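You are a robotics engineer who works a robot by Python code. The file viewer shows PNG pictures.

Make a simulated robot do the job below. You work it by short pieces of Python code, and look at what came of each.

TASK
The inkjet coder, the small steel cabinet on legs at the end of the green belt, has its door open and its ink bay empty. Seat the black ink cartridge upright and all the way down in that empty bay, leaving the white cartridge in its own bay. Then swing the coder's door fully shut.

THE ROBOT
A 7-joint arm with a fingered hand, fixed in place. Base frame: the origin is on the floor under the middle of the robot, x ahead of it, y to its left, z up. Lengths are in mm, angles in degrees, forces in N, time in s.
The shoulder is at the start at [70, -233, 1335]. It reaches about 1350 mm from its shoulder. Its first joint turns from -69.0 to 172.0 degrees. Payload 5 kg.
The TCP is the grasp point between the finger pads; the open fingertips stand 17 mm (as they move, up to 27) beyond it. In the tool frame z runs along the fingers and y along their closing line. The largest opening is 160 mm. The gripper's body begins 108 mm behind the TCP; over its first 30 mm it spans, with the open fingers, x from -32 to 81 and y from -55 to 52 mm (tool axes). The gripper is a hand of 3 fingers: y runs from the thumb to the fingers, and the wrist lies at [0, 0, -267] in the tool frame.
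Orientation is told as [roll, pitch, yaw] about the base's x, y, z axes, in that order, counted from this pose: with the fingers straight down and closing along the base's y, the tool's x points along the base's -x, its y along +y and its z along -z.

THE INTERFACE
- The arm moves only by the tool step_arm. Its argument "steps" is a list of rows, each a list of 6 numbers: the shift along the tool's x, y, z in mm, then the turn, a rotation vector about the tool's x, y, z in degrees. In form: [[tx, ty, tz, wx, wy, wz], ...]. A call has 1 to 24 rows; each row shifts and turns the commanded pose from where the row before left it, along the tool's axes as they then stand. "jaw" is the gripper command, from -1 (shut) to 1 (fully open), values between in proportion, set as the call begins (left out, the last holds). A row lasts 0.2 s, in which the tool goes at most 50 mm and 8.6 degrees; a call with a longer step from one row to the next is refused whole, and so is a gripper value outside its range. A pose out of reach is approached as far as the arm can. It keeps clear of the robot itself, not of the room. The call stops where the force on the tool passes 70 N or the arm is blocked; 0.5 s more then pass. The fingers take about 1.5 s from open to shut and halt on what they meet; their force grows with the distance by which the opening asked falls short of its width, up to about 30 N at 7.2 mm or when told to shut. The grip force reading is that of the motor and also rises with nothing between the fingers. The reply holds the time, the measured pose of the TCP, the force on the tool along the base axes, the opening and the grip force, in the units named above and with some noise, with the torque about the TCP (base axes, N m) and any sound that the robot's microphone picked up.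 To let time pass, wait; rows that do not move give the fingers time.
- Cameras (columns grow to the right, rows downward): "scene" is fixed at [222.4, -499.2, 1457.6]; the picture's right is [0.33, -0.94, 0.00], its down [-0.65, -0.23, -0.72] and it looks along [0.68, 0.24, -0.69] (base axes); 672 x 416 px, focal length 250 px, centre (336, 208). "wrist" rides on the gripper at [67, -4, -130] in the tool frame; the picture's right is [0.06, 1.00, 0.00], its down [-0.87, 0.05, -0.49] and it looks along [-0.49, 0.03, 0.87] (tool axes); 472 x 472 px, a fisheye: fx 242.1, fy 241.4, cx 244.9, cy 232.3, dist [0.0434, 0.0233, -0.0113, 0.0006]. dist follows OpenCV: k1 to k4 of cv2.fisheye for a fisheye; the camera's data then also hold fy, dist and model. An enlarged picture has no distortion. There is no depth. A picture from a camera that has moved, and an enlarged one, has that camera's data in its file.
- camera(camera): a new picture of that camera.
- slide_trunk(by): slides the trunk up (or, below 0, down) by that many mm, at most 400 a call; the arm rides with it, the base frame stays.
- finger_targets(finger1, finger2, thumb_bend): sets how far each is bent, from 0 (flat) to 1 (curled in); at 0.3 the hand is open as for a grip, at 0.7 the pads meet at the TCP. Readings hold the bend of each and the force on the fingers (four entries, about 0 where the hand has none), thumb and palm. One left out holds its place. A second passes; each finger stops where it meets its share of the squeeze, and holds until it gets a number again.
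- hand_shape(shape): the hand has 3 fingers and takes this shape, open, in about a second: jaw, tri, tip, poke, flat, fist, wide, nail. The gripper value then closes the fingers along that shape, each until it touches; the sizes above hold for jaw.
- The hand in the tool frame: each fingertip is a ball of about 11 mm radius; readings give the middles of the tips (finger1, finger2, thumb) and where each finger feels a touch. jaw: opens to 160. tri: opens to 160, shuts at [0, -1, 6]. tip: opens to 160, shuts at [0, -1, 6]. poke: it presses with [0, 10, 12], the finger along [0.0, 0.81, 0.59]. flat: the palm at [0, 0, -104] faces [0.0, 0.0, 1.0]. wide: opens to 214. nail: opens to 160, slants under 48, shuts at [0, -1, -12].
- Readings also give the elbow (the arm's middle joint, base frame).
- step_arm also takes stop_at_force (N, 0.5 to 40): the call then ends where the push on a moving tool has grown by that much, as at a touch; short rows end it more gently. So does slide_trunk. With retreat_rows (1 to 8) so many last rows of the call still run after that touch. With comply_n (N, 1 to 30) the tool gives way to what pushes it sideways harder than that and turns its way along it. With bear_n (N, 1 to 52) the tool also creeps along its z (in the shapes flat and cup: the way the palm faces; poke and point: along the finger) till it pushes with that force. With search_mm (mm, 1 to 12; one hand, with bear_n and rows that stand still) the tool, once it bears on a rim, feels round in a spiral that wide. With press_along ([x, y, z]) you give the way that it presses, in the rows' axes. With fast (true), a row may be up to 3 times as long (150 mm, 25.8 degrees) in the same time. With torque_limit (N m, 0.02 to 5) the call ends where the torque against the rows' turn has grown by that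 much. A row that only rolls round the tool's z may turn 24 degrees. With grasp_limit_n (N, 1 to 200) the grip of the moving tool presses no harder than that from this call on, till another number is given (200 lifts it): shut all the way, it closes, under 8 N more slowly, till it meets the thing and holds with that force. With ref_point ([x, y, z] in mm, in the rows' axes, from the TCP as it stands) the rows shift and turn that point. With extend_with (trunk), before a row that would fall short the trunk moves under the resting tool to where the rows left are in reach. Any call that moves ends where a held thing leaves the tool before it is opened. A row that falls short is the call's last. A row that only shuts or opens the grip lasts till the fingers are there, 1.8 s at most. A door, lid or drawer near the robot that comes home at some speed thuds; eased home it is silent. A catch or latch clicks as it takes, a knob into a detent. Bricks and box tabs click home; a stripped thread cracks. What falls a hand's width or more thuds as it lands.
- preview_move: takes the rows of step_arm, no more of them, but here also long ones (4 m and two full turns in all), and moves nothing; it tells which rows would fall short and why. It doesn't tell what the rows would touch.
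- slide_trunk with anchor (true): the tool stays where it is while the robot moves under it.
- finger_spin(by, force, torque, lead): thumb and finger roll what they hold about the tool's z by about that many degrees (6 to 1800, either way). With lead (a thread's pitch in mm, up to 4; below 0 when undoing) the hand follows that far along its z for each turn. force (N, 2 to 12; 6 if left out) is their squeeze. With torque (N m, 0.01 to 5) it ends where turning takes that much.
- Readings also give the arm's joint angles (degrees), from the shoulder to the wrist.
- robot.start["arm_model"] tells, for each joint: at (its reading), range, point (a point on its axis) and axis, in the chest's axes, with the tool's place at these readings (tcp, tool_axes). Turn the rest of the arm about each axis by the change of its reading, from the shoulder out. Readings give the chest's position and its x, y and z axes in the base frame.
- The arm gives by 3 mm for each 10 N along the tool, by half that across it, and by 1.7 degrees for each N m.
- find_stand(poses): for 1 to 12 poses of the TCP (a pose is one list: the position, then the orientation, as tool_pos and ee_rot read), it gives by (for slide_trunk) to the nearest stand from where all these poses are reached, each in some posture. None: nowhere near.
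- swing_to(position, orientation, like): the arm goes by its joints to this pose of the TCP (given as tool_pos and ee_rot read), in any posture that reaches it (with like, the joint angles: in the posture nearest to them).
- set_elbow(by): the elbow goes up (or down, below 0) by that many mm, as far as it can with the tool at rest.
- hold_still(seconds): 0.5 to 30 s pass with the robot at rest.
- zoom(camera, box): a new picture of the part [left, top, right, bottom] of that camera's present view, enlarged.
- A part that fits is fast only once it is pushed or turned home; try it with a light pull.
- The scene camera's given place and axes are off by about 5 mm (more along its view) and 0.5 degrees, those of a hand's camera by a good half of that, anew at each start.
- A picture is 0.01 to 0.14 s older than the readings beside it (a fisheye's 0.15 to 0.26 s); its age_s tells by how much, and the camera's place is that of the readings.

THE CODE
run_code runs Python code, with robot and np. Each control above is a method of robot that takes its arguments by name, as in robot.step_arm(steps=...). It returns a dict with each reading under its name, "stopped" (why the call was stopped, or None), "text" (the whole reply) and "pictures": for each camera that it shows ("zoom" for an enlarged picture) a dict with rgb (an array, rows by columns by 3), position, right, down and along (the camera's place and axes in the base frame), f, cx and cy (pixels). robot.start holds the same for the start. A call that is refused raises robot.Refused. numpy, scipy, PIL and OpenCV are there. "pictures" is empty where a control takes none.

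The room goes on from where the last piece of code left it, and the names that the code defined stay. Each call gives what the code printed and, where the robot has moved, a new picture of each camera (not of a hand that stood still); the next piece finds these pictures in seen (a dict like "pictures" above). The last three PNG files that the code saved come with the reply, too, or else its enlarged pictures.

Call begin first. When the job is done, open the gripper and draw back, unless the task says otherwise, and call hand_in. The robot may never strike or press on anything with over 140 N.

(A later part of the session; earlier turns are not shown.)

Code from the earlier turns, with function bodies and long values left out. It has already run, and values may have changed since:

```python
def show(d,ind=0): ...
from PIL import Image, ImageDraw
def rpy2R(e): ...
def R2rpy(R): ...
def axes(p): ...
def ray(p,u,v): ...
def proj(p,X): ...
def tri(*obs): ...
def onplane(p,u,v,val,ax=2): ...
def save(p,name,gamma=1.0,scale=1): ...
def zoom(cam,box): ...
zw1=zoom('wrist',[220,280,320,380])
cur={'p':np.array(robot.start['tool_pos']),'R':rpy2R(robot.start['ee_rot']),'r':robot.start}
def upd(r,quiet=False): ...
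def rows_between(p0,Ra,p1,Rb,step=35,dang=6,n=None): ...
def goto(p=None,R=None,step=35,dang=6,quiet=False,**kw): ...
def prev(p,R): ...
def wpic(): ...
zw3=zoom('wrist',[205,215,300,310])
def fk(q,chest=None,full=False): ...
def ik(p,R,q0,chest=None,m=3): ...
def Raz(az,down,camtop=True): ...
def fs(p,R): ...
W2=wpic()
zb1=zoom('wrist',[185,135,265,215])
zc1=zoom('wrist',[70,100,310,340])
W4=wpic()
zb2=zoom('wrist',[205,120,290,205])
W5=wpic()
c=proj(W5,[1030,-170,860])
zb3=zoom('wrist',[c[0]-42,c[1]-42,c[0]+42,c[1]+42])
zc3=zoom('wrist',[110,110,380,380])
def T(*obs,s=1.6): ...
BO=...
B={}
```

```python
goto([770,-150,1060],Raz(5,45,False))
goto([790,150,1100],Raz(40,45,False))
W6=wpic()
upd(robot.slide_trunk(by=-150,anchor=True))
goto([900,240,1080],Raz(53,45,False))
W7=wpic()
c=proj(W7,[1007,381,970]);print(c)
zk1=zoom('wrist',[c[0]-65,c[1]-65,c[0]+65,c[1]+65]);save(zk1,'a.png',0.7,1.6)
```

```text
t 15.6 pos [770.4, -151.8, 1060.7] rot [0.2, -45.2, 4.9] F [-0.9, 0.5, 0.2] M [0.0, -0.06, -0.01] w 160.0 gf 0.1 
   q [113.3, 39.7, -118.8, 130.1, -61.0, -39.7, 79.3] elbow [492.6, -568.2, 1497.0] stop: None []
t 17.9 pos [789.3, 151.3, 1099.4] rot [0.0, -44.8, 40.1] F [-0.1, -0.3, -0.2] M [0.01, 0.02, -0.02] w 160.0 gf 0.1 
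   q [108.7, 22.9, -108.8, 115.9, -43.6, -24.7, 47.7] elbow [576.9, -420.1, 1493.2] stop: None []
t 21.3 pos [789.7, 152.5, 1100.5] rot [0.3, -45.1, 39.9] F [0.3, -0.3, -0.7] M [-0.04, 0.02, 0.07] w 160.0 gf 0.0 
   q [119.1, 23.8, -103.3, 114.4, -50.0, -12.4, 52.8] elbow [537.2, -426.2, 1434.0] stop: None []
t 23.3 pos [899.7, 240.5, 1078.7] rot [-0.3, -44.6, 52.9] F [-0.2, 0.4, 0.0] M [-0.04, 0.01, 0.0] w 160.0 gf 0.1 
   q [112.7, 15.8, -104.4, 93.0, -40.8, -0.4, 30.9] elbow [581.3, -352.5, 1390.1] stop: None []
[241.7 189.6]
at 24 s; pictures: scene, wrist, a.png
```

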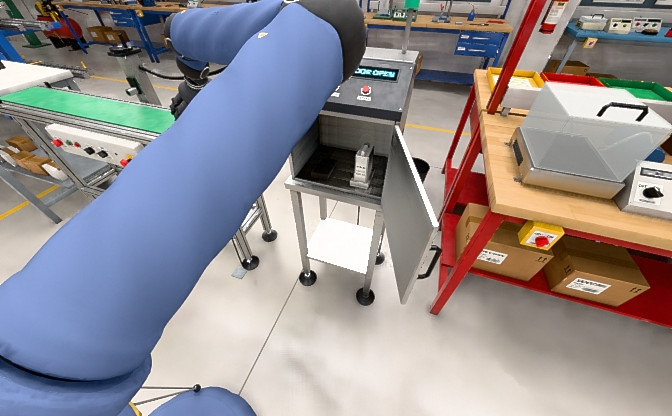

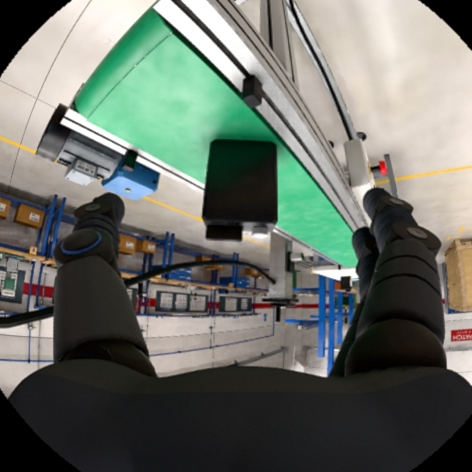

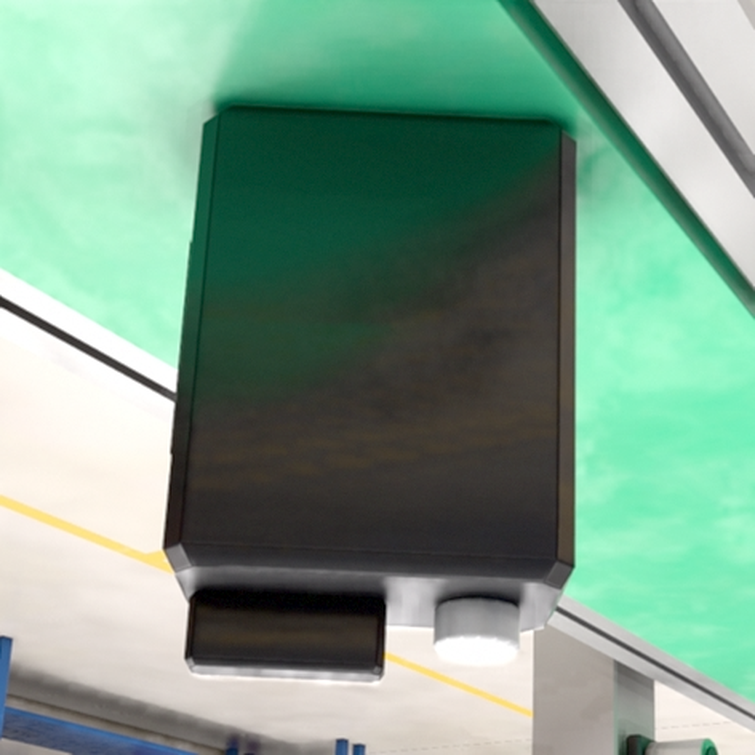

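```python
s=1.6
C={}
for k,o in dict(cap=[(zk1,476/s,647/s),(zw3,266,296),(zw1,283,341)],
 nb=[(zk1,561/s,121/s),(zw3,228,29)],nt=[(zk1,557/s,560/s),(zw3,241,197)],
 nb2=[(zk1,576/s,141/s),(zw3,246,27)],nt2=[(zk1,574/s,565/s),(zw3,262,196)],
 rb=[(zk1,219/s,111/s),(zw3,98,167)],rt=[(zk1,181/s,541/s),(zw3,75,365)]).items():
    X,res=tri(*o);C[k]=X;print(k,X,res)
print(onplane(zw3,353,259,C['nt2'][2]),onplane(zk1,165/s,548/s,C['rt'][2]))
d=C['rt']-C['nt'];print(np.degrees(np.arctan2(d[1],d[0])),np.linalg.norm(d))
d=C['rb']-C['nb'];print(np.degrees(np.arctan2(d[1],d[0])),np.linalg.norm(d))
for u,v in [(155,10),(72,105),(80,112),(190,40),(252,93),(130,158)]: print((u,v),onplane(W7,u,v,899),onplane(W7,u,v,920))
q=np.array(cur['r']['joint angles'])
for p,az,dn in [([1008,381,985],53,35),([1005,350,1010],20,35),([1000,320,985],-15,35),([1000,320,985],-25,35),([1000,320,985],-30,35)]:
    q,e=ik(np.array(p),Raz(az,dn,False),q);print(p,az,dn,q,round(e,1),fk(q,full=True)[2][3])
```

```text
cap [ 982.9  396.8 1035.6] [2.  0.2 1.9]
nb [956.5 386.2 899.9] [0.2 0.2]
nt [ 955.6  386.9 1021.2] [0.8 0.8]
nb2 [955.1 393.4 901.4] [0.9 0.9]
nt2 [ 954.9  393.7 1020.6] [0.5 0.5]
rb [1028.1  334.   902. ] [1.3 1.3]
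rt [1029.   335.1 1021.8] [0.3 0.3]
[ 977.8  426.3 1020.6] [1035.5  336.7 1021.8]
-35.24153456386898 89.89118023831257
-36.10324801428678 88.61039664209919
(155, 10) [944.3 154.  899. ] [932.6 151.7 920. ]
(72, 105) [1132.1  151.4  899. ] [1102.8  149.3  920. ]
(80, 112) [1137.7  166.7  899. ] [1107.9  163.2  920. ]
(190, 40) [942.9 198.2 899. ] [931.3 191.7 920. ]
(252, 93) [933.4 291.  899. ] [922.7 275.9 920. ]
(130, 158) [1188.1  285.9  899. ] [1153.6  271.2  920. ]
[1008, 381, 985] 53 35 [  99.8    2.2 -106.7   70.3  -25.5   -3.6   20.7] 0.0 [ 626.8 -220.7 1270. ]
[1005, 350, 1010] 20 35 [ 102.8   -3.8 -103.4   73.1  -49.   -29.8   52.8] 0.0 [ 616.6 -161.  1299.9]
[1000, 320, 985] -15 35 [ 97.7 -20.  -98.5  50.2 -80.7 -42.1  83.5] 0.0 [ 581.7   -8.  1248.9]
[1000, 320, 985] -25 35 [  98.9  -20.  -101.4   50.   -81.   -38.8   90.7] 36.7 [ 580.6   -8.3 1257.8]
[1000, 320, 985] -30 35 [ 100.1  -20.  -103.6   50.3  -81.   -35.7   94.9] 55.1 [ 579.4   -8.6 1266.7]
at 24 s; pictures: none, as the robot has not moved
```

```python
q0=np.array(cur['r']['joint angles']);ch=np.array(cur['r']['chest position']);print(ch)
for dz in (-150,0,100):
  for dn in (25,40,55):
    q=q0.copy();out=[]
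    for az in (54,30,10,0,-10,-15,-20,-25,-30,-35):
        q,e=ik(np.array([995,300,985]),Raz(az,dn,False),q,chest=ch+[0,0,dz]);out.append((az,round(e)))
    print(dz,dn,out,q)
for az in (65,70,75,80):
    q,e=ik(np.array([995,300,985]),Raz(az,28,False),q0);pts=fk(q,full=True)[2];print(az,q,round(e,1),pts[3],pts[4],pts[5],pts[6])
```

```text
[   6.7   -2.4 1185. ]
-150 25 [(54, 0), (30, 0), (10, 0), (0, 0), (-10, 0), (-15, 0), (-20, 20), (-25, 40), (-30, 60), (-35, 80)] [ 116.9  -20.  -115.3   58.8  -81.   -22.2  104. ]
-150 40 [(54, 0), (30, 0), (10, 0), (0, 0), (-10, 0), (-15, 0), (-20, 15), (-25, 32), (-30, 48), (-35, 65)] [ 117.6  -20.  -113.3   53.1  -81.    -8.7  100.8]
-150 55 [(54, 0), (30, 0), (10, 0), (0, 0), (-10, 0), (-15, 11), (-20, 22), (-25, 34), (-30, 46), (-35, 58)] [ 117.5  -20.  -112.2   45.8  -81.     4.8   96. ]
0 25 [(54, 0), (30, 0), (10, 0), (0, 0), (-10, 0), (-15, 0), (-20, 0), (-25, 0), (-30, 0), (-35, 0)] [  73.5  -20.   -64.7   50.7  -35.3 -105.8   28.3]
0 40 [(54, 0), (30, 0), (10, 0), (0, 0), (-10, 0), (-15, 0), (-20, 8), (-25, 25), (-30, 42), (-35, 59)] [ 105.   -20.  -110.7   52.   -81.   -21.2  102.4]
0 55 [(54, 0), (30, 0), (10, 0), (0, 0), (-10, 0), (-15, 0), (-20, 11), (-25, 23), (-30, 35), (-35, 47)] [ 105.4  -20.  -108.4   45.3  -81.    -8.    97.4]
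100 25 [(54, 0), (30, 0), (10, 0), (0, 0), (-10, 0), (-15, 0), (-20, 0), (-25, 0), (-30, 0), (-35, 0)] [  70.3  -20.   -72.1   47.   -32.9 -100.6   32.7]
100 40 [(54, 0), (30, 0), (10, 0), (0, 0), (-10, 0), (-15, 0), (-20, 2), (-25, 0), (-30, 0), (-35, 0)] [  67.   -20.   -57.9   48.9  -24.9 -100.8   17.4]
100 55 [(54, 0), (30, 0), (10, 0), (0, 0), (-10, 0), (-15, 0), (-20, 6), (-25, 18), (-30, 30), (-35, 43)] [  95.1  -20.  -101.7   41.7  -81.   -21.5   94.2]
65 [  97.1   13.6 -106.8   77.4  -14.3    5.6    8.3] 0.0 [ 622.  -332.2 1242.2] [ 852.    14.8 1153. ] [ 895.5   86.5 1110.2] [ 916.   130.6 1084.4]
70 [  96.7   13.3 -106.8   74.6  -13.7   12.2    5.2] 0.0 [ 622.9 -329.1 1238.7] [ 867.7    8.3 1151.7] [ 914.5   78.7 1110.2] [ 931.   124.3 1084.4]
75 [  96.4   12.6 -106.9   71.4  -13.5   19.     2.2] 0.0 [ 624.3 -322.8 1235.3] [ 883.9    4.  1150.9] [ 934.1   72.5 1110.2] [ 946.6  119.4 1084.4]
80 [  96.1   11.6 -107.1   67.8  -13.3   26.    -0.6] 0.0 [ 626.  -313.  1232.8] [ 900.5    1.8 1150.2] [ 954.1   68.  1110.2] [ 962.5  115.9 1084.4]
at 24 s; pictures: none, as the robot has not moved
```

```python
def clear(q,chest=None):
    p,R,pts=fk(q,chest,True);P=[pts[3],pts[4],pts[5],pts[6],p];best=1e9
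    for a,b in zip(P[:-1],P[1:]):
        for t in np.linspace(0,1,30):
            X=a+(b-a)*t
            lo=np.array([945,-455,780]);hi=np.array([1260,-50,1300])
            best=min(best,np.linalg.norm(X-np.clip(X,lo,hi)))
    return best
for y in (300,330,360,380):
    q=q0.copy();out=[]
    for az in (54,30,10,0,-5,-10,-15,-20,-25):
        q,e=ik(np.array([995,y,985]),Raz(az,28,False),q,m=2);out.append((az,round(e)))
    print(y,out[3:])
    for az in (70,75,80,85):
        o=[]
        for qq in (q0,np.array([100,-15,-105,55,-30,20,10.])):
            q,e=ik(np.array([995,y,985]),Raz(az,28,False),qq);o.append((round(e),round(clear(q)),q.round(0).tolist()))
        print('   ',az,o)
for y in (230,270,310):
    print(y,[fs([995,y,1000],Raz(az,90,False)) for az in (-35,55,145)])
```

```text
300 [(0, 0), (-5, 0), (-10, 0), (-15, 0), (-20, 10), (-25, 30)]
    70 [(0, 97, [97.0, 13.0, -107.0, 75.0, -14.0, 12.0, 5.0]), (0, 96, [95.0, 14.0, -104.0, 74.0, -16.0, 12.0, 3.0])]
    75 [(0, 81, [96.0, 13.0, -107.0, 71.0, -13.0, 19.0, 2.0]), (0, 81, [95.0, 13.0, -104.0, 71.0, -17.0, 19.0, -0.0])]
    80 [(0, 68, [96.0, 12.0, -107.0, 68.0, -13.0, 26.0, -1.0]), (0, 67, [95.0, 12.0, -104.0, 68.0, -16.0, 26.0, -3.0])]
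    85 [(0, 56, [96.0, 10.0, -108.0, 64.0, -13.0, 33.0, -3.0]), (0, 56, [95.0, 10.0, -105.0, 63.0, -16.0, 33.0, -6.0])]
330 [(0, 0), (-5, 0), (-10, 0), (-15, 0), (-20, 0), (-25, 0)]
    70 [(0, 113, [96.0, 11.0, -106.0, 72.0, -15.0, 12.0, 5.0]), (0, 113, [95.0, 11.0, -104.0, 72.0, -16.0, 11.0, 4.0])]
    75 [(0, 99, [96.0, 10.0, -105.0, 69.0, -15.0, 18.0, 2.0]), (0, 99, [95.0, 10.0, -104.0, 69.0, -16.0, 18.0, 1.0])]
    80 [(0, 86, [96.0, 9.0, -107.0, 66.0, -13.0, 26.0, 0.0]), (0, 86, [95.0, 9.0, -104.0, 65.0, -16.0, 25.0, -2.0])]
    85 [(0, 76, [96.0, 8.0, -108.0, 61.0, -13.0, 33.0, -2.0]), (0, 75, [95.0, 8.0, -105.0, 61.0, -16.0, 32.0, -5.0])]
360 [(0, 0), (-5, 0), (-10, 0), (-15, 0), (-20, 0), (-25, 0)]
    70 [(0, 129, [94.0, 8.0, -103.0, 70.0, -17.0, 11.0, 3.0]), (0, 129, [95.0, 8.0, -104.0, 70.0, -16.0, 11.0, 4.0])]
    75 [(0, 116, [94.0, 7.0, -103.0, 67.0, -17.0, 18.0, 1.0]), (0, 116, [95.0, 7.0, -104.0, 67.0, -16.0, 18.0, 1.0])]
    80 [(0, 105, [95.0, 6.0, -105.0, 63.0, -15.0, 25.0, -1.0]), (0, 105, [94.0, 6.0, -104.0, 63.0, -16.0, 25.0, -2.0])]
    85 [(0, 96, [94.0, 5.0, -105.0, 59.0, -16.0, 32.0, -4.0]), (0, 95, [94.0, 5.0, -105.0, 59.0, -16.0, 32.0, -5.0])]
380 [(0, 0), (-5, 0), (-10, 0), (-15, 0), (-20, 0), (-25, 8)]
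    70 [(0, 140, [94.0, 6.0, -103.0, 68.0, -17.0, 11.0, 4.0]), (0, 140, [95.0, 6.0, -104.0, 68.0, -16.0, 11.0, 5.0])]
    75 [(0, 127, [94.0, 6.0, -102.0, 65.0, -18.0, 18.0, 0.0]), (0, 128, [94.0, 5.0, -104.0, 65.0, -16.0, 18.0, 1.0])]
    80 [(0, 117, [94.0, 4.0, -104.0, 61.0, -16.0, 25.0, -2.0]), (0, 117, [94.0, 4.0, -104.0, 61.0, -16.0, 25.0, -2.0])]
    85 [(0, 109, [94.0, 3.0, -104.0, 57.0, -17.0, 32.0, -5.0]), (0, 109, [94.0, 3.0, -105.0, 57.0, -16.0, 32.0, -4.0])]
230 ['by: None', 'by: None', 'by: None']
270 ['by: None', 'by: None', 'by: None']
310 ['by: None', 'by: None', 'by: None']
at 24 s; pictures: scene, wrist
```

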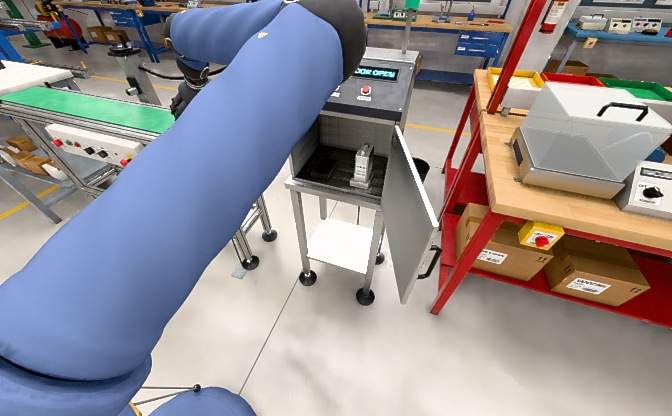

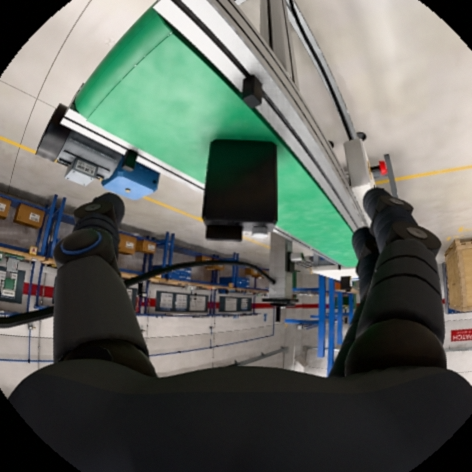

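```python
G1=Raz(54.3,28,False);cc=np.array([1006.8,380.8,985])
goto(cc-110*G1[:,2],G1)
for j in (0.25,-0.1,-0.38,1):
    r=upd(robot.step_arm(steps=[[0]*6]*3,jaw=j),True);r=upd(robot.hold_still(seconds=0.7),True);print(j,r['width'],r['fingertips'])
W8=wpic()
```

```text
t 24.8 pos [949.1, 300.3, 1035.7] rot [0.6, -62.0, 53.8] F [-0.1, 0.2, 1.1] M [-0.04, -0.01, 0.02] w 160.0 gf 0.1 
   q [101.7, 15.5, -104.5, 90.2, -20.6, -11.7, 19.6] elbow [612.7, -347.9, 1291.3] stop: None []
0.25 98.6 [[14.7, 60.9, 5.9], [-15.4, 59.7, 5.9], [0.5, -62.5, 5.5]]
-0.1 71.5 [[15.3, 46.4, 6.3], [-14.9, 45.4, 5.5], [-0.5, -48.7, 4.5]]
-0.38 49.9 [[15.1, 35.1, 5.9], [-15.6, 35.3, 6.1], [-0.1, -37.3, 4.4]]
1 160.2 [[15.6, 91.5, 6.3], [-14.4, 91.5, 7.2], [-0.2, -91.6, 5.0]]
at 35 s; pictures: scene, wrist
```

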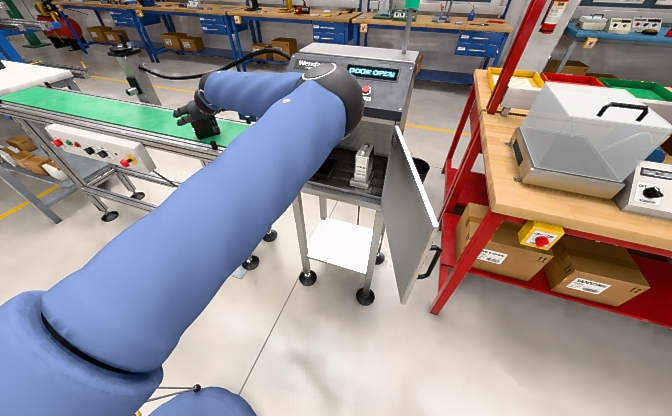

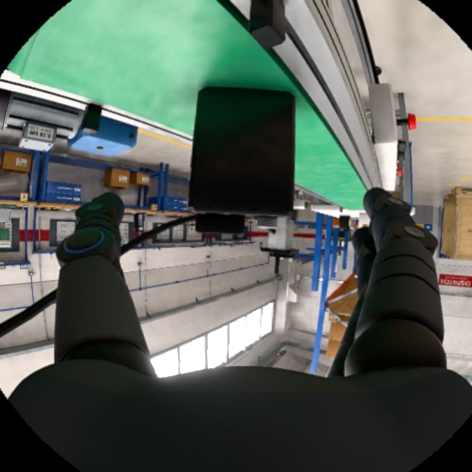

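```python
def cart_pts(c,yaw,L=100,Wd=50,H=121,ch=5):
    a=np.radians(yaw);u=np.array([np.cos(a),np.sin(a),0]);v=np.array([-np.sin(a),np.cos(a),0])
    xy=[(L/2,Wd/2-ch),(L/2-ch,Wd/2),(-L/2+ch,Wd/2),(-L/2,Wd/2-ch),(-L/2,-Wd/2+ch),(-L/2+ch,-Wd/2),(L/2-ch,-Wd/2),(L/2,-Wd/2+ch)]
    lo=[np.array(c)+x*u+y*v for x,y in xy];hi=[p+[0,0,H] for p in lo]
    return [(lo[i],lo[(i+1)%8]) for i in range(8)]+[(hi[i],hi[(i+1)%8]) for i in range(8)]+[(lo[i],hi[i]) for i in range(8)]
def overlay(p,segs,name,gamma=0.6,s=1.6,col='red'):
    I=Image.fromarray((255*(p['rgb']/255.)**gamma).astype(np.uint8));I=I.resize((int(I.width*s),int(I.height*s)),Image.LANCZOS);D=ImageDraw.Draw(I)
    for a,b in segs:
        P=[tuple((proj(p,np.array(a)+(np.array(b)-np.array(a))*t)+0.5)*s-0.5) for t in np.linspace(0,1,8)]
        D.line(P,fill=col,width=1)
    I.save(name)
overlay(W8,cart_pts([1006.8,380.8,900],-35.7),'a.png')
goto(cc-45*G1[:,2],G1,step=20)
goto(cc-4*G1[:,2],G1,step=10,stop_at_force=6)
W9=wpic()
overlay(W9,cart_pts([1006.8,380.8,900],-35.7),'b.png')
print(cur['p'],cc-4*G1[:,2])
```

```text
t 36.5 pos [983.0, 349.0, 1006.2] rot [0.1, -62.1, 54.3] F [-1.1, 0.5, 0.1] M [0.02, -0.06, 0.03] w 160.2 gf 0.1 
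   q [98.6, 9.7, -105.0, 81.3, -18.7, -10.0, 17.2] elbow [622.1, -292.0, 1263.0] stop: None []
t 38.6 pos [1004.9, 378.4, 987.7] rot [0.1, -62.2, 54.2] F [0.1, 0.1, 0.5] M [-0.01, 0.01, -0.03] w 160.2 gf 0.1 
   q [97.5, 5.7, -106.0, 75.0, -17.5, -7.9, 16.8] elbow [626.2, -252.9, 1248.5] stop: None []
[1004.8  378.5  987.5] [1004.7  377.9  986.9]
at 39 s; pictures: scene, wrist, a.png, b.png
```

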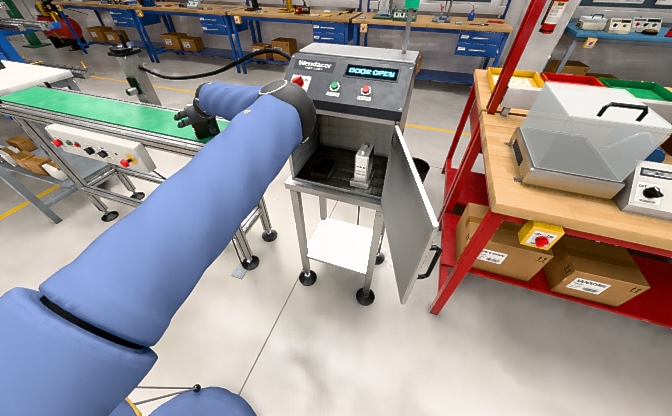

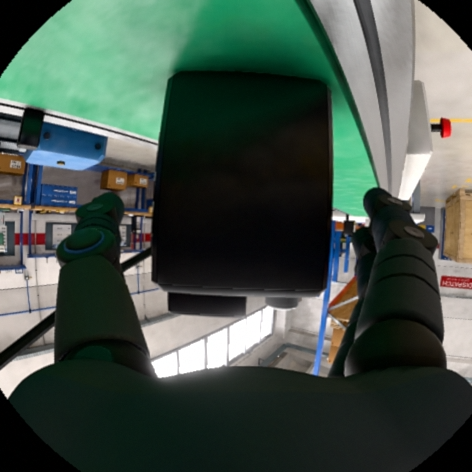

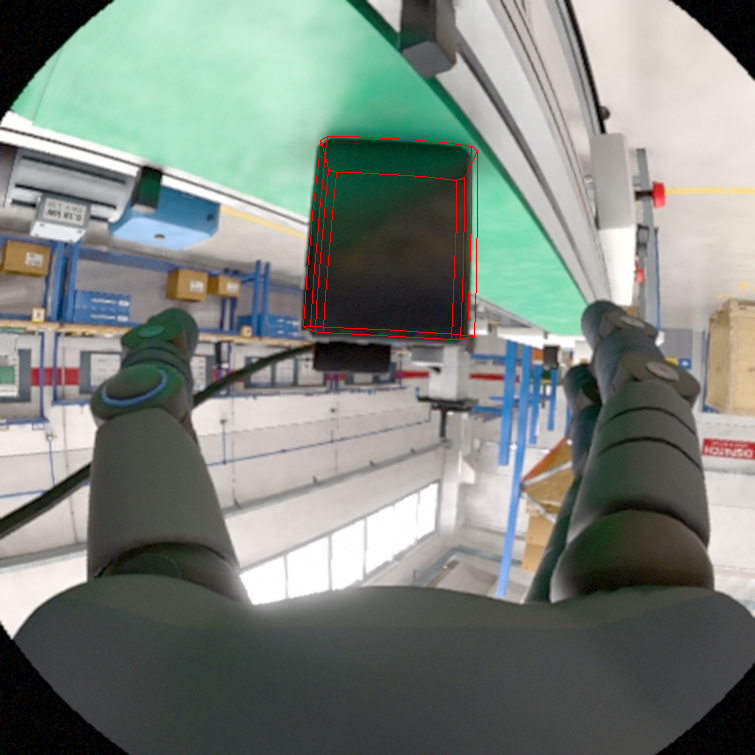

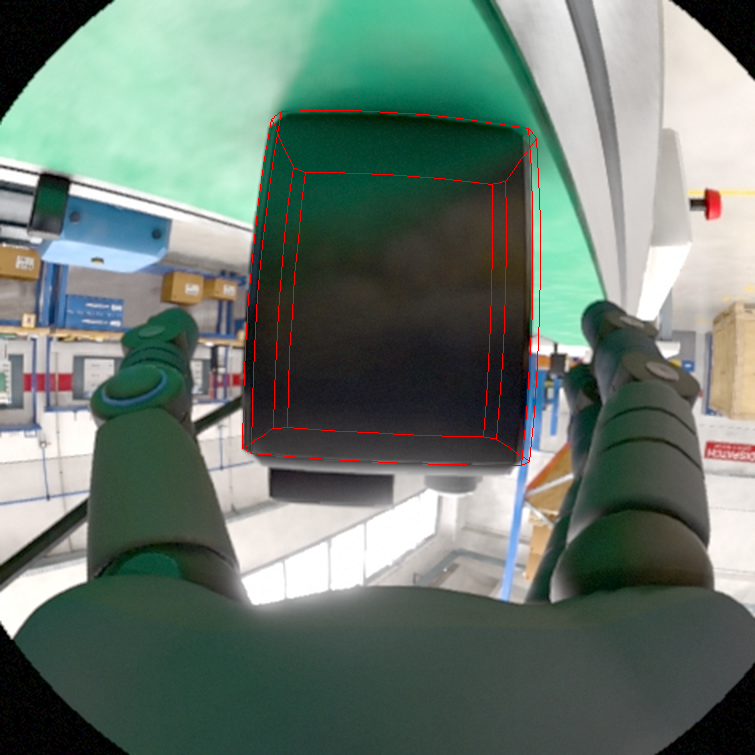

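```python
upd(robot.step_arm(steps=[[0]*6]*3,jaw=0.42))
r=upd(robot.step_arm(steps=[[0]*6]*6,jaw=-1));print(r['text'])
Pg1=cur['p'].copy();Rg1=cur['R'].copy()
Wg=wpic()
goto(cur['p']+[0,0,20],G1,step=5)
r=upd(robot.hold_still(seconds=0.8));print(r['text'])
```

```text
t 40.9 pos [1004.8, 378.5, 987.5] rot [0.1, -62.2, 54.3] F [-0.7, -0.6, 0.6] M [-0.03, 0.01, 0.02] w 113.5 gf 0.0 
   q [97.5, 5.7, -106.0, 75.0, -17.5, -7.9, 16.8] elbow [626.2, -252.9, 1248.5] stop: None []
t 43.3 pos [1005.0, 378.6, 987.4] rot [0.0, -62.2, 54.3] F [0.4, 1.4, 0.1] M [0.0, -0.01, -0.03] w 93.3 gf 29.9 
   q [97.5, 5.6, -106.0, 75.0, -17.5, -8.1, 16.8] elbow [632.6, -253.8, 1247.2] stop: None []
t: 43.3
tool_pos: [1005.0, 378.6, 987.4]
ee_rot: [0.0, -62.2, 54.3]
contact_force: [0.4, 1.4, 0.1]
mean force: [0.2, 0.36, -0.09]
moment: [0.0, -0.01, -0.03]
width: 93.3
grasp_force: 29.9
shape: jaw
bend: [0.47, 0.47, 0.47]
finger forces: [14.2, 14.2, 0.0, 0.0, 28.4, 0.0]
fingertips: [[15.4, 57.2, 6.1], [-16.1, 57.9, 6.4], [0.1, -59.0, 5.2]]
touch: [[15.9, 50.0, 5.7], [-14.3, 49.9, 5.6], [-0.2, -50.3, 5.0]]
joint angles: [97.5, 5.6, -106.0, 75.0, -17.5, -8.1, 16.8]
elbow: [632.6, -253.8, 1247.2]
joints allow a turn about the tool's z of: [230.0, -220.0]
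trunk travel left (down, up): [-575.0, 365.0]
chest position: [7.0, -1.9, 1184.5]
chest axes: [[1.0, 0.0, -0.0057], [0.0, 1.0, 0.0013], [0.0057, -0.0013, 1.0]]
t 45.1 pos [1005.1, 379.1, 1008.5] rot [0.4, -61.8, 54.2] F [0.0, 0.8, -4.5] M [0.0, 0.01, -0.02] w 93.4 gf 30.1 
   q [98.7, 5.8, -104.9, 75.1, -19.4, -7.3, 17.6] elbow [627.3, -255.3, 1258.9] stop: None []
t 45.9 pos [1005.0, 379.3, 1007.3] rot [0.4, -61.8, 54.1] F [-0.5, -0.8, -5.2] M [-0.01, 0.02, 0.02] w 93.4 gf 30.2 
   q [98.7, 5.8, -104.9, 75.1, -19.4, -7.3, 17.5] elbow [627.3, -255.3, 1258.9] stop: None []
t: 45.9
tool_pos: [1005.0, 379.3, 1007.3]
ee_rot: [0.4, -61.8, 54.1]
contact_force: [-0.5, -0.8, -5.2]
mean force: [0.2, -0.11, -5.28]
moment: [-0.01, 0.02, 0.02]
width: 93.4
grasp_force: 30.2
shape: jaw
bend: [0.47, 0.47, 0.47]
finger forces: [14.1, 14.3, 0.1, 0.1, 28.5, 0.0]
fingertips: [[15.4, 57.2, 6.1], [-16.1, 57.9, 6.4], [0.1, -59.0, 5.2]]
touch: [[15.6, 50.1, 6.0], [-15.1, 49.8, 5.3], [0.1, -50.3, 4.4]]
joint angles: [98.7, 5.8, -104.9, 75.1, -19.4, -7.3, 17.5]
elbow: [627.3, -255.3, 1258.9]
trunk travel left (down, up): [-575.0, 365.0]
chest position: [7.7, -1.5, 1183.7]
chest axes: [[1.0, 0.0, -0.0062], [0.0, 1.0, 0.0011], [0.0062, -0.0011, 1.0]]
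at 46 s; pictures: scene, wrist
```

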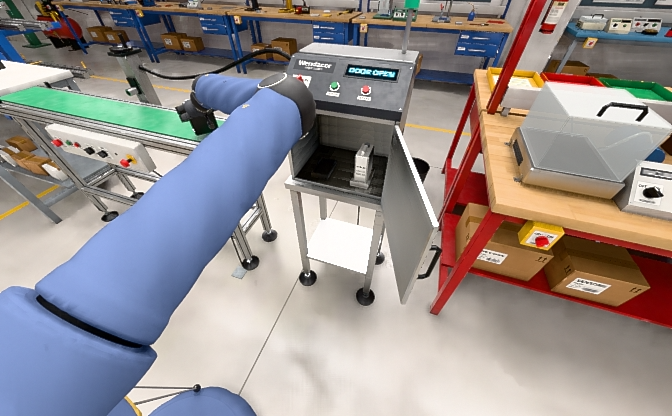

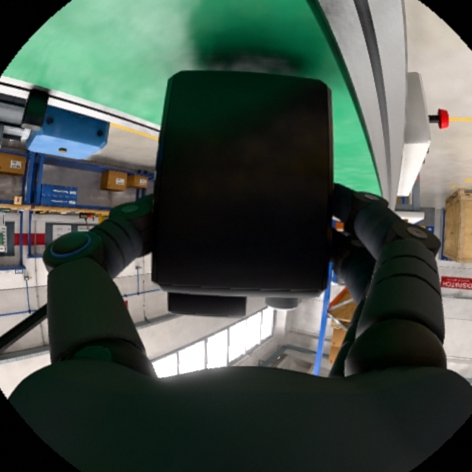

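```python
goto([1003,370,1012],Raz(20,28,False),dang=4)
print(prev([998,360,1008],Raz(-15,28,False)))
print(prev([998,360,1008],Raz(-20,28,False)))
```

```text
t 48.1 pos [1003.2, 370.8, 1010.9] rot [0.0, -62.4, 19.7] F [0.3, -0.9, -4.4] M [0.04, 0.02, 0.03] w 93.3 gf 30.0 
   q [98.8, -3.1, -99.2, 76.0, -45.4, -41.7, 47.8] elbow [623.5, -165.6, 1259.9] stop: None []
every row is in reach
fingertips at the last pose, as now bent (base frame): [[1011.0, 414.0, 993.0], [1025.0, 411.0, 1019.0], [988.0, 301.0, 1007.0]]
every row is in reach
fingertips at the last pose, as now bent (base frame): [[1016.0, 413.0, 993.0], [1029.0, 408.0, 1019.0], [982.0, 302.0, 1007.0]]
at 48 s; pictures: scene, wrist
```

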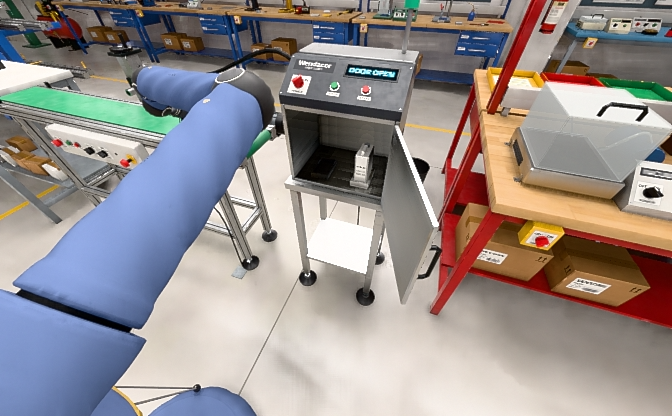

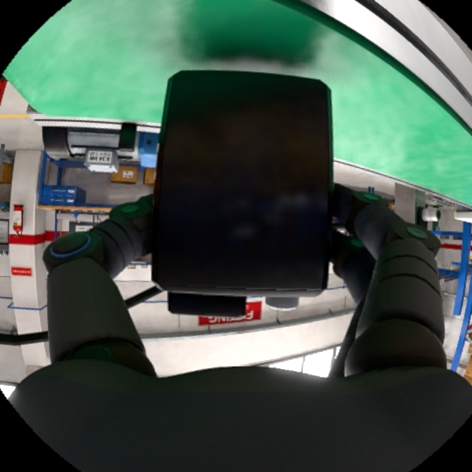

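```python
G1b=Raz(-18,28.1,False)
r=goto([998,360,1008],G1b,dang=4);print(r['text'][-500:])
print(prev([998,360,985],G1b))
print(prev([920,370,1030],G1b))
```

```text
t 50.9 pos [998.8, 362.9, 1008.1] rot [-0.9, -61.8, -17.3] F [-0.9, 0.6, -5.3] M [0.02, 0.0, -0.03] w 93.2 gf 30.2 
   q [83.7, -24.1, -67.2, 43.2, -78.1, -83.7, 62.8] elbow [567.9, 25.7, 1140.0] stop: None []
finger forces: [14.2, 14.1, 0.0, 0.0, 28.1, 0.1]
fingertips: [[15.4, 57.2, 6.1], [-16.1, 57.9, 6.4], [0.1, -59.0, 5.2]]
touch: [[15.5, 51.1, 5.6], [-14.9, 50.0, 5.9], [0.1, -49.5, 5.6]]
joint angles: [83.7, -24.1, -67.2, 43.2, -78.1, -83.7, 62.8]
elbow: [567.9, 25.7, 1140.0]
joints allow a turn about the tool's z of: [240.0, -230.0]
trunk travel left (down, up): [-575.0, 365.0]
chest position: [6.4, 1.7, 1178.6]
chest axes: [[1.0, -0.0001, -0.0055], [0.0001, 1.0, -0.0007], [0.0055, 0.0007, 1.0]]
every row is in reach
fingertips at the last pose, as now bent (base frame): [[1013.0, 412.0, 970.0], [1027.0, 407.0, 997.0], [984.0, 299.0, 984.0]]
every row is in reach
fingertips at the last pose, as now bent (base frame): [[936.0, 420.0, 1015.0], [949.0, 416.0, 1042.0], [906.0, 308.0, 1029.0]]
at 51 s; pictures: scene, wrist
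```

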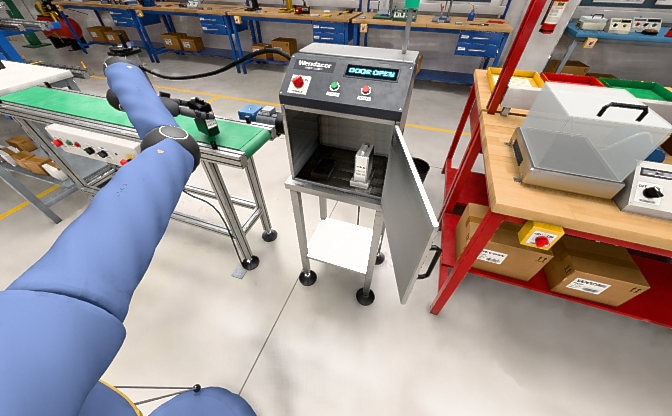

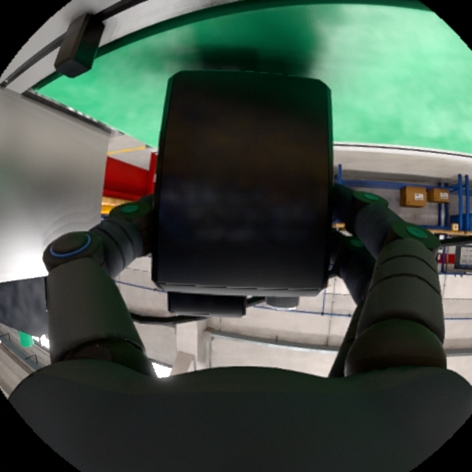

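```python
G1b=Raz(-17.3,27.9,False)
goto([998,361,994],G1b,step=5)
r=goto([998,361,982],G1b,step=1.5,stop_at_force=4)
r=upd(robot.hold_still(seconds=0.8));print(r['mean force'])
```

```text
t 52.6 pos [997.3, 355.8, 995.0] rot [0.3, -62.0, -17.3] F [-0.8, 0.9, -5.0] M [-0.01, 0.02, -0.02] w 93.2 gf 29.9 
   q [79.6, -21.5, -64.6, 48.9, -72.5, -88.3, 55.9] elbow [575.9, 5.3, 1104.7] stop: None []
t 54.8 pos [997.7, 359.7, 988.6] rot [0.2, -62.0, -17.3] F [0.0, -1.1, -5.3] M [0.04, 0.01, -0.02] w 92.8 gf 30.4 
   q [78.4, -21.1, -64.6, 49.9, -67.8, -89.2, 51.4] elbow [576.4, -0.5, 1095.1] stop: stopped in row 8: the force on the tool changed by as much as was asked; the commanded pose now lies on the row's line, as far along as the tool got []
t 55.6 pos [997.6, 359.8, 988.6] rot [0.2, -62.0, -17.2] F [-0.1, -0.2, -3.9] M [-0.05, 0.03, 0.0] w 92.8 gf 29.6 
   q [78.4, -21.1, -64.6, 49.9, -67.8, -89.2, 51.4] elbow [575.7, 0.5, 1093.9] stop: None []
[-0.1, -0.48, -4.53]
at 56 s; pictures: scene, wrist
```

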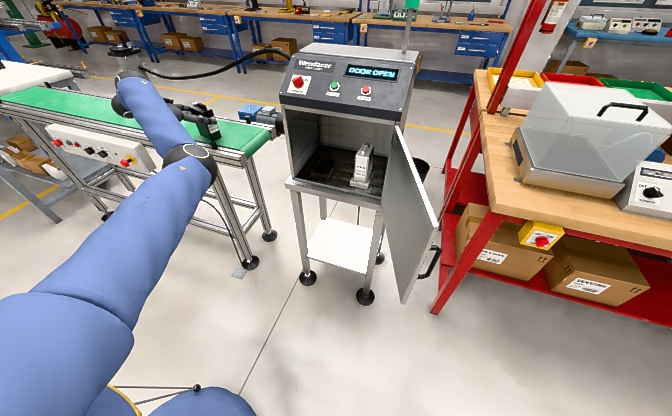

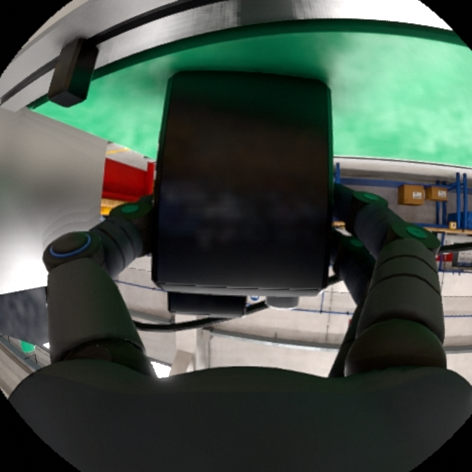

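```python
def nudge(d,**kw):
    return upd(robot.step_arm(steps=[[float(x) for x in cur['R'].T@np.array(d,float)]+[0,0,0],[0]*6,[0]*6,[0]*6],**kw),True)
for i in range(4):
    r=nudge([0,0,-0.8]);print(r['tool_pos'],r['mean force'],r['moment'])
    if r['mean force'][2]>-1: break
```

```text
[997.7, 359.7, 988.5] [0.64, -0.77, -2.88] [0.0, 0.01, -0.04]
[997.7, 359.7, 988.3] [2.06, 0.37, 1.6] [-0.05, -0.02, -0.02]
at 57 s; pictures: scene, wrist
```

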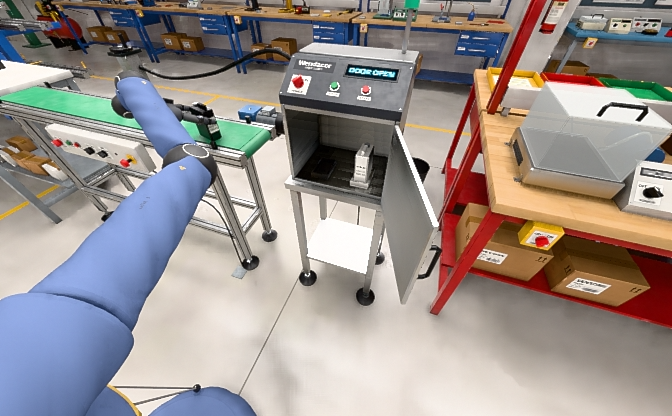

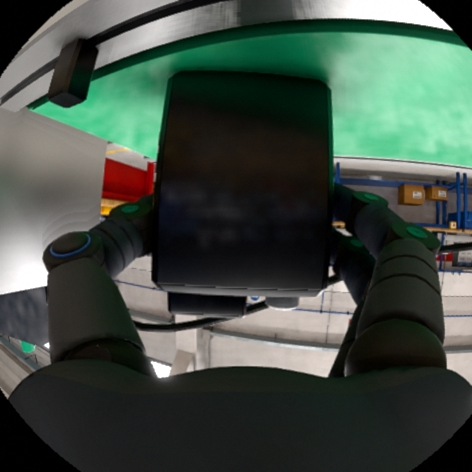

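```python
Pp=cur['p'].copy();Rp=cur['R'].copy()
upd(robot.step_arm(steps=[[0]*6]*4,jaw=0.4))
upd(robot.step_arm(steps=[[0]*6]*4,jaw=1))
Wa=wpic()
goto([925,372,1030],G1b,step=15)
Wb=wpic()
c=proj(Wb,[1000,359,965]);zk2=zoom('wrist',[c[0]-90,c[1]-90,c[0]+90,c[1]+90])
c2=Pp+Rp@Rg1.T@(np.array([1006.8,380.8,900])-Pg1);print(c2)
overlay(zk2,cart_pts(c2,-107.3),'a.png')
```

```text
t 64.0 pos [997.4, 359.7, 988.8] rot [0.2, -61.9, -17.3] F [0.5, -0.1, -0.2] M [0.01, -0.02, -0.02] w 108.2 gf 0.0 
   q [78.4, -21.1, -64.6, 49.9, -67.7, -89.2, 51.3] elbow [574.7, -0.6, 1096.2] stop: None []
t 65.5 pos [997.3, 359.7, 988.8] rot [0.2, -61.9, -17.3] F [0.1, -0.3, -0.6] M [0.01, 0.0, 0.0] w 159.2 gf 0.1 
   q [78.4, -21.1, -64.6, 49.9, -67.7, -89.2, 51.3] elbow [574.7, -0.6, 1096.2] stop: None []
t 67.8 pos [926.3, 370.8, 1029.0] rot [0.1, -62.3, -17.5] F [0.8, -0.3, 0.8] M [0.03, 0.03, -0.01] w 159.2 gf 0.1 
   q [68.6, -21.6, -53.6, 64.7, -58.4, -107.7, 34.2] elbow [553.5, 2.3, 1018.9] stop: None []
[1000.   359.   900.9]
at 68 s; pictures: scene, wrist, a.png
```

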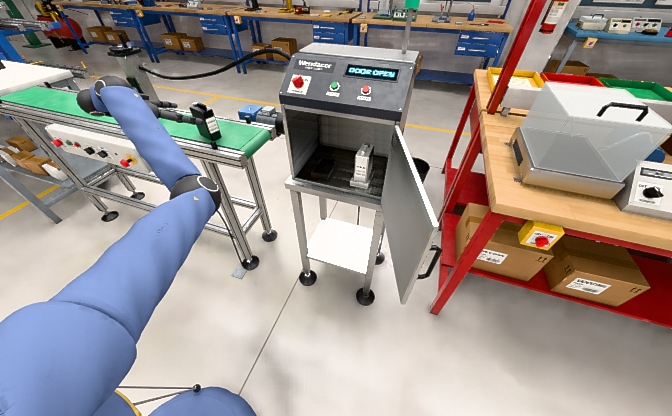

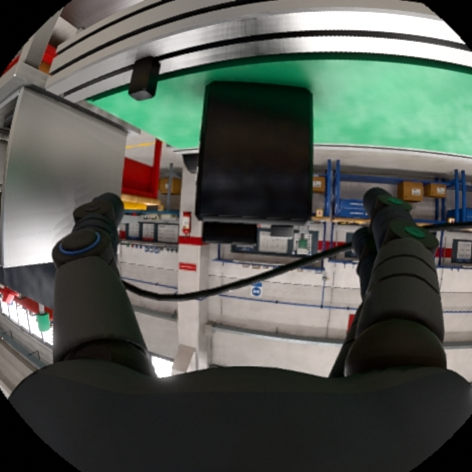

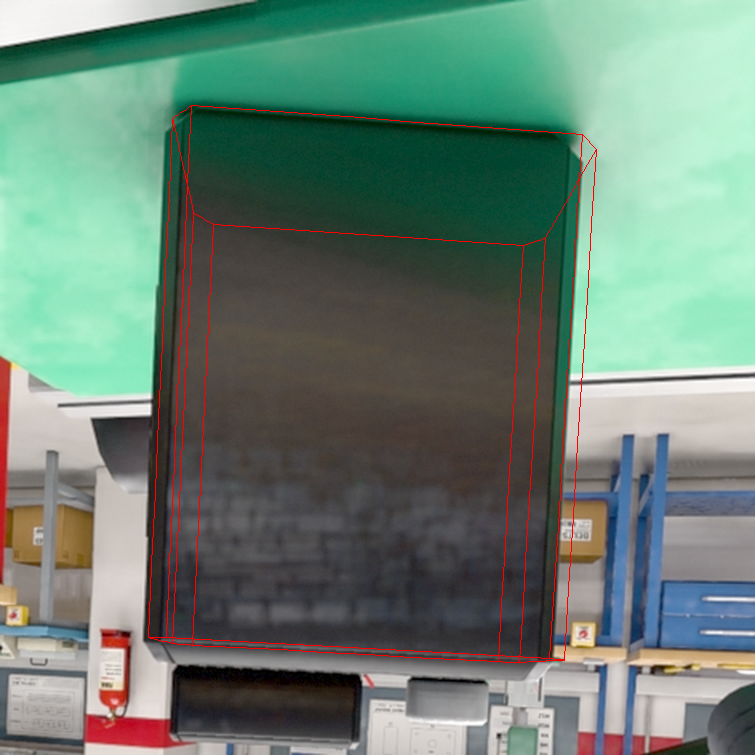

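```python
goto([880,350,1090],Raz(5,30,False),step=25,dang=4)
goto([890,300,1110],Raz(35,32,False),step=25,dang=4)
r=upd(robot.set_elbow(by=200));print(r['text'][-400:])
print(clear(cur['r']['joint angles']))
```

```text
t 70.5 pos [879.6, 351.4, 1089.1] rot [-0.1, -59.8, 4.9] F [0.7, -0.8, -0.2] M [-0.01, -0.02, 0.01] w 159.2 gf 0.0 
   q [59.9, -17.3, -41.8, 87.3, -58.7, -101.6, 8.2] elbow [541.6, -42.5, 941.6] stop: None []
t 72.3 pos [887.4, 316.0, 1103.2] rot [0.1, -58.6, 25.9] F [0.4, -1.1, 0.2] M [-0.02, 0.0, 0.01] w 159.2 gf 0.0 
   q [52.3, -20.2, -22.3, 93.8, -72.4, -89.7, -10.8] elbow [503.8, -24.4, 890.3] stop: None []
t 73.3 pos [887.2, 316.3, 1103.0] rot [0.1, -58.6, 25.8] F [-0.5, 0.1, -0.2] M [0.02, 0.01, 0.01] w 159.2 gf 0.0 
   q [53.8, -20.2, -22.1, 92.6, -80.5, -89.1, -2.4] elbow [514.4, -23.8, 904.2] stop: None []
0.1, 0.1, 0.1, 0.0, 0.0]
fingertips: [[15.5, 90.1, 7.0], [-15.1, 89.9, 5.2], [-0.1, -91.8, 5.5]]
joint angles: [53.8, -20.2, -22.1, 92.6, -80.5, -89.1, -2.4]
elbow: [514.4, -23.8, 904.2]
out of reach, approached as far as the arm can: row 1
trunk travel left (down, up): [-572.0, 368.0]
chest position: [4.8, -0.6, 1181.6]
chest axes: [[1.0, 0.0, -0.0047], [0.0, 1.0, 0.0002], [0.0047, -0.0002, 1.0]]
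294.23357507339193
at 73 s; pictures: scene, wrist
```

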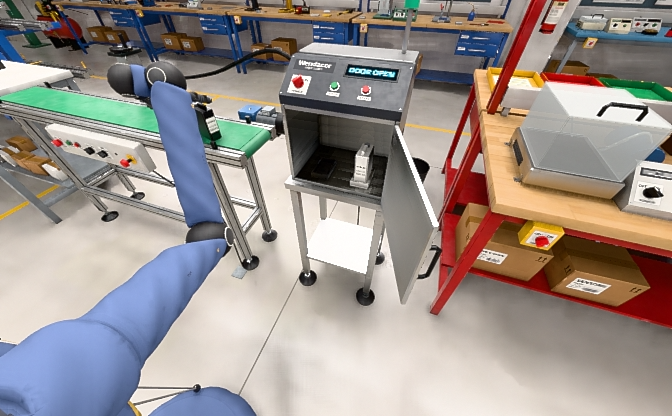

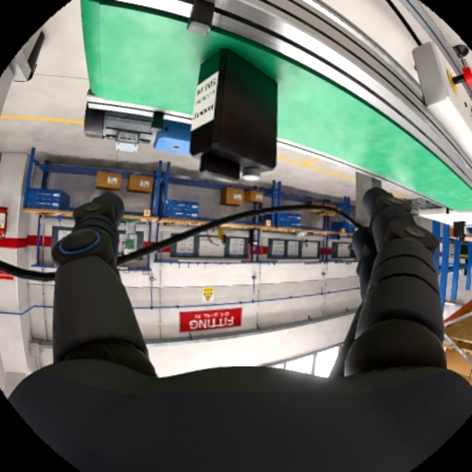

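```python
qn=np.array(cur['r']['joint angles'])
Pt=np.array([840,260,1150.]);Rt=Raz(35,35,False)
qt,e=ik(Pt,Rt,np.array([108,15,-104,100,-40,-20,40.]));print(qt,e)
for t in np.linspace(0,1,9):
    q=qn+(qt-qn)*t;p,R,pts=fk(q,full=True);print(round(t,2),p,R[:,2]*100,pts[3],pts[5],round(clear(q)))
```

```text
[116.4  13.9 -99.3 104.3 -50.6 -22.3  55.7] 0.00019109969096166649
0.0 [ 879.9  316.8 1107.3] [ 77.   37.5 -51.6] [510.6 -26.  901.8] [ 674.5  216.7 1244.8] 294
0.12 [ 851.9  363.5 1175.3] [ 78.9  45.1 -41.7] [554.2 -60.  956.2] [ 641.5  243.  1286.4] 334
0.25 [ 820.   401.8 1213.9] [ 77.9  51.9 -35.2] [ 588.8  -95.2 1017.3] [ 612.3  263.3 1307.8] 340
0.38 [ 793.4  426.8 1226.2] [ 75.3  57.1 -32.7] [ 613.4 -131.8 1083.3] [ 592.5  274.6 1313.4] 331
0.5 [ 778.6  434.5 1218.8] [ 72.5  60.  -33.8] [ 627.2 -169.6 1152.7] [ 585.3  274.4 1309. ] 318
0.62 [ 778.4  422.  1200. ] [ 70.2  60.4 -37.8] [ 629.5 -208.7 1223.4] [ 591.2  260.9 1300.8] 316
0.75 [ 791.7  388.  1178. ] [ 68.7  58.1 -43.7] [ 620.2 -248.9 1293.5] [ 608.6  233.1 1294.6] 325
0.88 [ 814.4  333.2 1159.9] [ 67.8  53.4 -50.5] [ 599.4 -290.1 1360.7] [ 633.5  190.8 1294.5] 344
1.0 [ 840.  260. 1150.] [ 67.1  47.  -57.4] [ 567.7 -332.1 1423. ] [ 661.   134.7 1303. ] 314
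at 73 s; pictures: none, as the robot has not moved
```

```python
goto([840,335,1165],Raz(20,32,False),step=25,dang=4)
Pt=np.array([810,290,1190.]);Rt=Raz(35,35,False)
qt,e=ik(Pt,Rt,np.array([108,15,-104,100,-40,-20,40.]));print(qt,e)
r=upd(robot.swing_to(position=[float(x) for x in Pt],orientation=[float(x) for x in R2rpy(Rt)],like=[float(x) for x in qt]))
G2=Raz(72.7,28,False)
print(prev([900,270,1130],Raz(55,30,False)))
```

```text
t 76.9 pos [839.8, 333.9, 1164.8] rot [-0.7, -58.5, 20.3] F [-0.1, -0.3, -0.4] M [-0.01, 0.0, 0.03] w 159.2 gf 0.0 
   q [58.2, -13.9, -46.6, 100.3, 16.6, -99.5, -70.3] elbow [541.9, -72.3, 917.9] stop: None []
[119.7  10.9 -97.1 103.9 -54.1 -20.2  60.4] 0.0002448345690579392
t 82.3 pos [809.4, 290.3, 1190.1] rot [0.1, -55.0, 35.0] F [0.6, -0.2, -1.3] M [0.04, -0.04, 0.0] w 159.2 gf 0.1 
   q [118.7, 11.1, -94.8, 104.5, -56.4, -21.2, 60.2] elbow [561.6, -306.6, 1445.1] stop: None []
every row is in reach
fingertips at the last pose, as now bent (base frame): [[826.0, 320.0, 1113.0], [834.0, 331.0, 1140.0], [978.0, 220.0, 1128.0]]
at 82 s; pictures: scene, wrist
```

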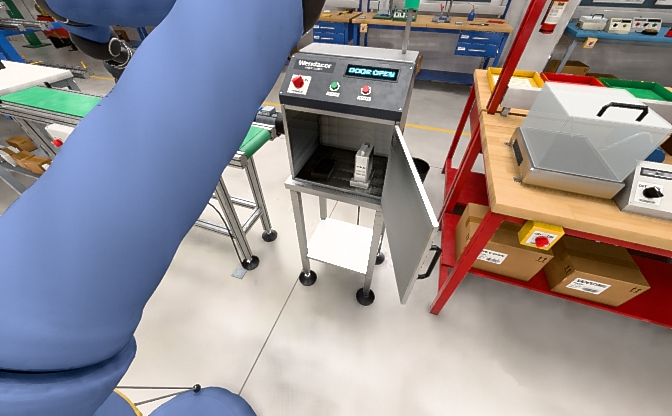

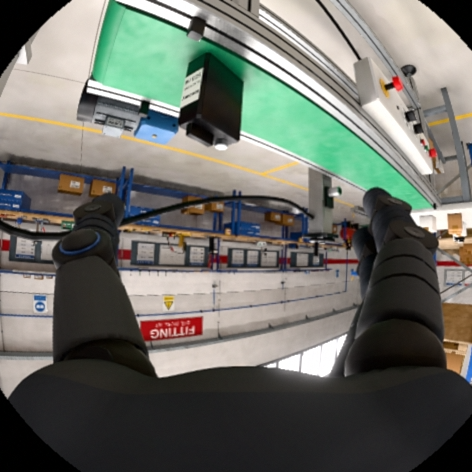

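```python
q=np.array(cur['r']['joint angles'])
for p,az,dn in [([900,280,1130],55,30),([975,285,1085],72.7,28),([985,310,1040],72.7,28),([998,355,988],72.7,28),([998,355,1060],72.7,28),([850,200,1060],40,28),([800,-50,1000],10,28),([850,-166,950],0,28),([1036,-166,940],0,28),([1036,-166,903],0,28)]:
    q,e=ik(np.array(p),Raz(az,dn,False),q);pts=fk(q,full=True)[2];print(p,az,q,round(e,1),'elb',pts[3],'wr',pts[5],round(clear(q)))
goto([900,280,1130],Raz(55,30,False),step=25,dang=4)
Wc=wpic()
c=proj(Wc,[1000,359,965]);zk3=zoom('wrist',[c[0]-70,c[1]-70,c[0]+70,c[1]+70])
overlay(zk3,cart_pts(c2,-107.3),'a.png')
```

```text
[900, 280, 1130] 55 [107.8  18.6 -99.6  95.7 -29.9  -9.3  25.2] 0.0 elb [ 589.5 -379.8 1342.6] wr [ 767.5   90.8 1263.3] 220
[975, 285, 1085] 72.7 [ 101.8   16.  -102.4   77.4  -19.4   16.3    6.3] 0.0 elb [ 609.5 -355.  1287. ] wr [ 905.    60.1 1210.2] 96
[985, 310, 1040] 72.7 [  99.    13.1 -103.4   74.2  -17.6   15.7    4.8] 0.0 elb [ 619.5 -327.2 1259.9] wr [ 915.    85.1 1165.2] 102
[998, 355, 988] 72.7 [  95.4    7.9 -104.5   67.9  -15.7   15.6    3.3] 0.0 elb [ 629.3 -276.3 1225.6] wr [ 928.   130.1 1113.2] 118
[998, 355, 1060] 72.7 [  99.6    8.1 -102.8   68.2  -18.6   17.2    5.8] 0.0 elb [ 624.3 -278.5 1267.1] wr [ 928.   130.1 1185.2] 121
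[850, 200, 1060] 40 [ 106.6   24.  -103.2  111.7  -33.1  -32.6   37.8] 0.0 elb [ 578.1 -430.2 1324.7] wr [ 669.6   48.6 1185.2] 253
[800, -50, 1000] 10 [ 112.9   32.2 -113.7  129.4  -61.5  -53.6   81. ] 0.0 elb [ 530.4 -505.6 1359.7] wr [ 568.1  -90.9 1125.2] 145
[850, -166, 950] 0 [ 109.7   40.1 -118.6  124.7  -54.9  -57.3   74.2] 0.0 elb [ 500.4 -571.9 1316.7] wr [ 614.5 -166.  1075.2] 95
[1036, -166, 940] 0 [ 107.5   34.1 -122.2  100.2  -33.4  -44.3   53.3] 0.0 elb [ 536.2 -524.2 1307.6] wr [ 800.5 -166.  1065.2] 0
[1036, -166, 903] 0 [ 105.3   33.6 -123.8   99.5  -29.7  -45.8   51.8] 0.0 elb [ 543.3 -520.  1289.3] wr [ 800.5 -166.  1028.2] 0
t 84.8 pos [900.3, 280.5, 1130.0] rot [0.3, -60.1, 55.0] F [-0.4, 0.2, -0.3] M [0.03, 0.0, 0.0] w 159.2 gf 0.0 
   q [107.4, 18.9, -98.1, 96.4, -31.1, -10.0, 25.0] elbow [590.5, -378.2, 1339.1] stop: None []
at 85 s; pictures: scene, wrist, a.png
```

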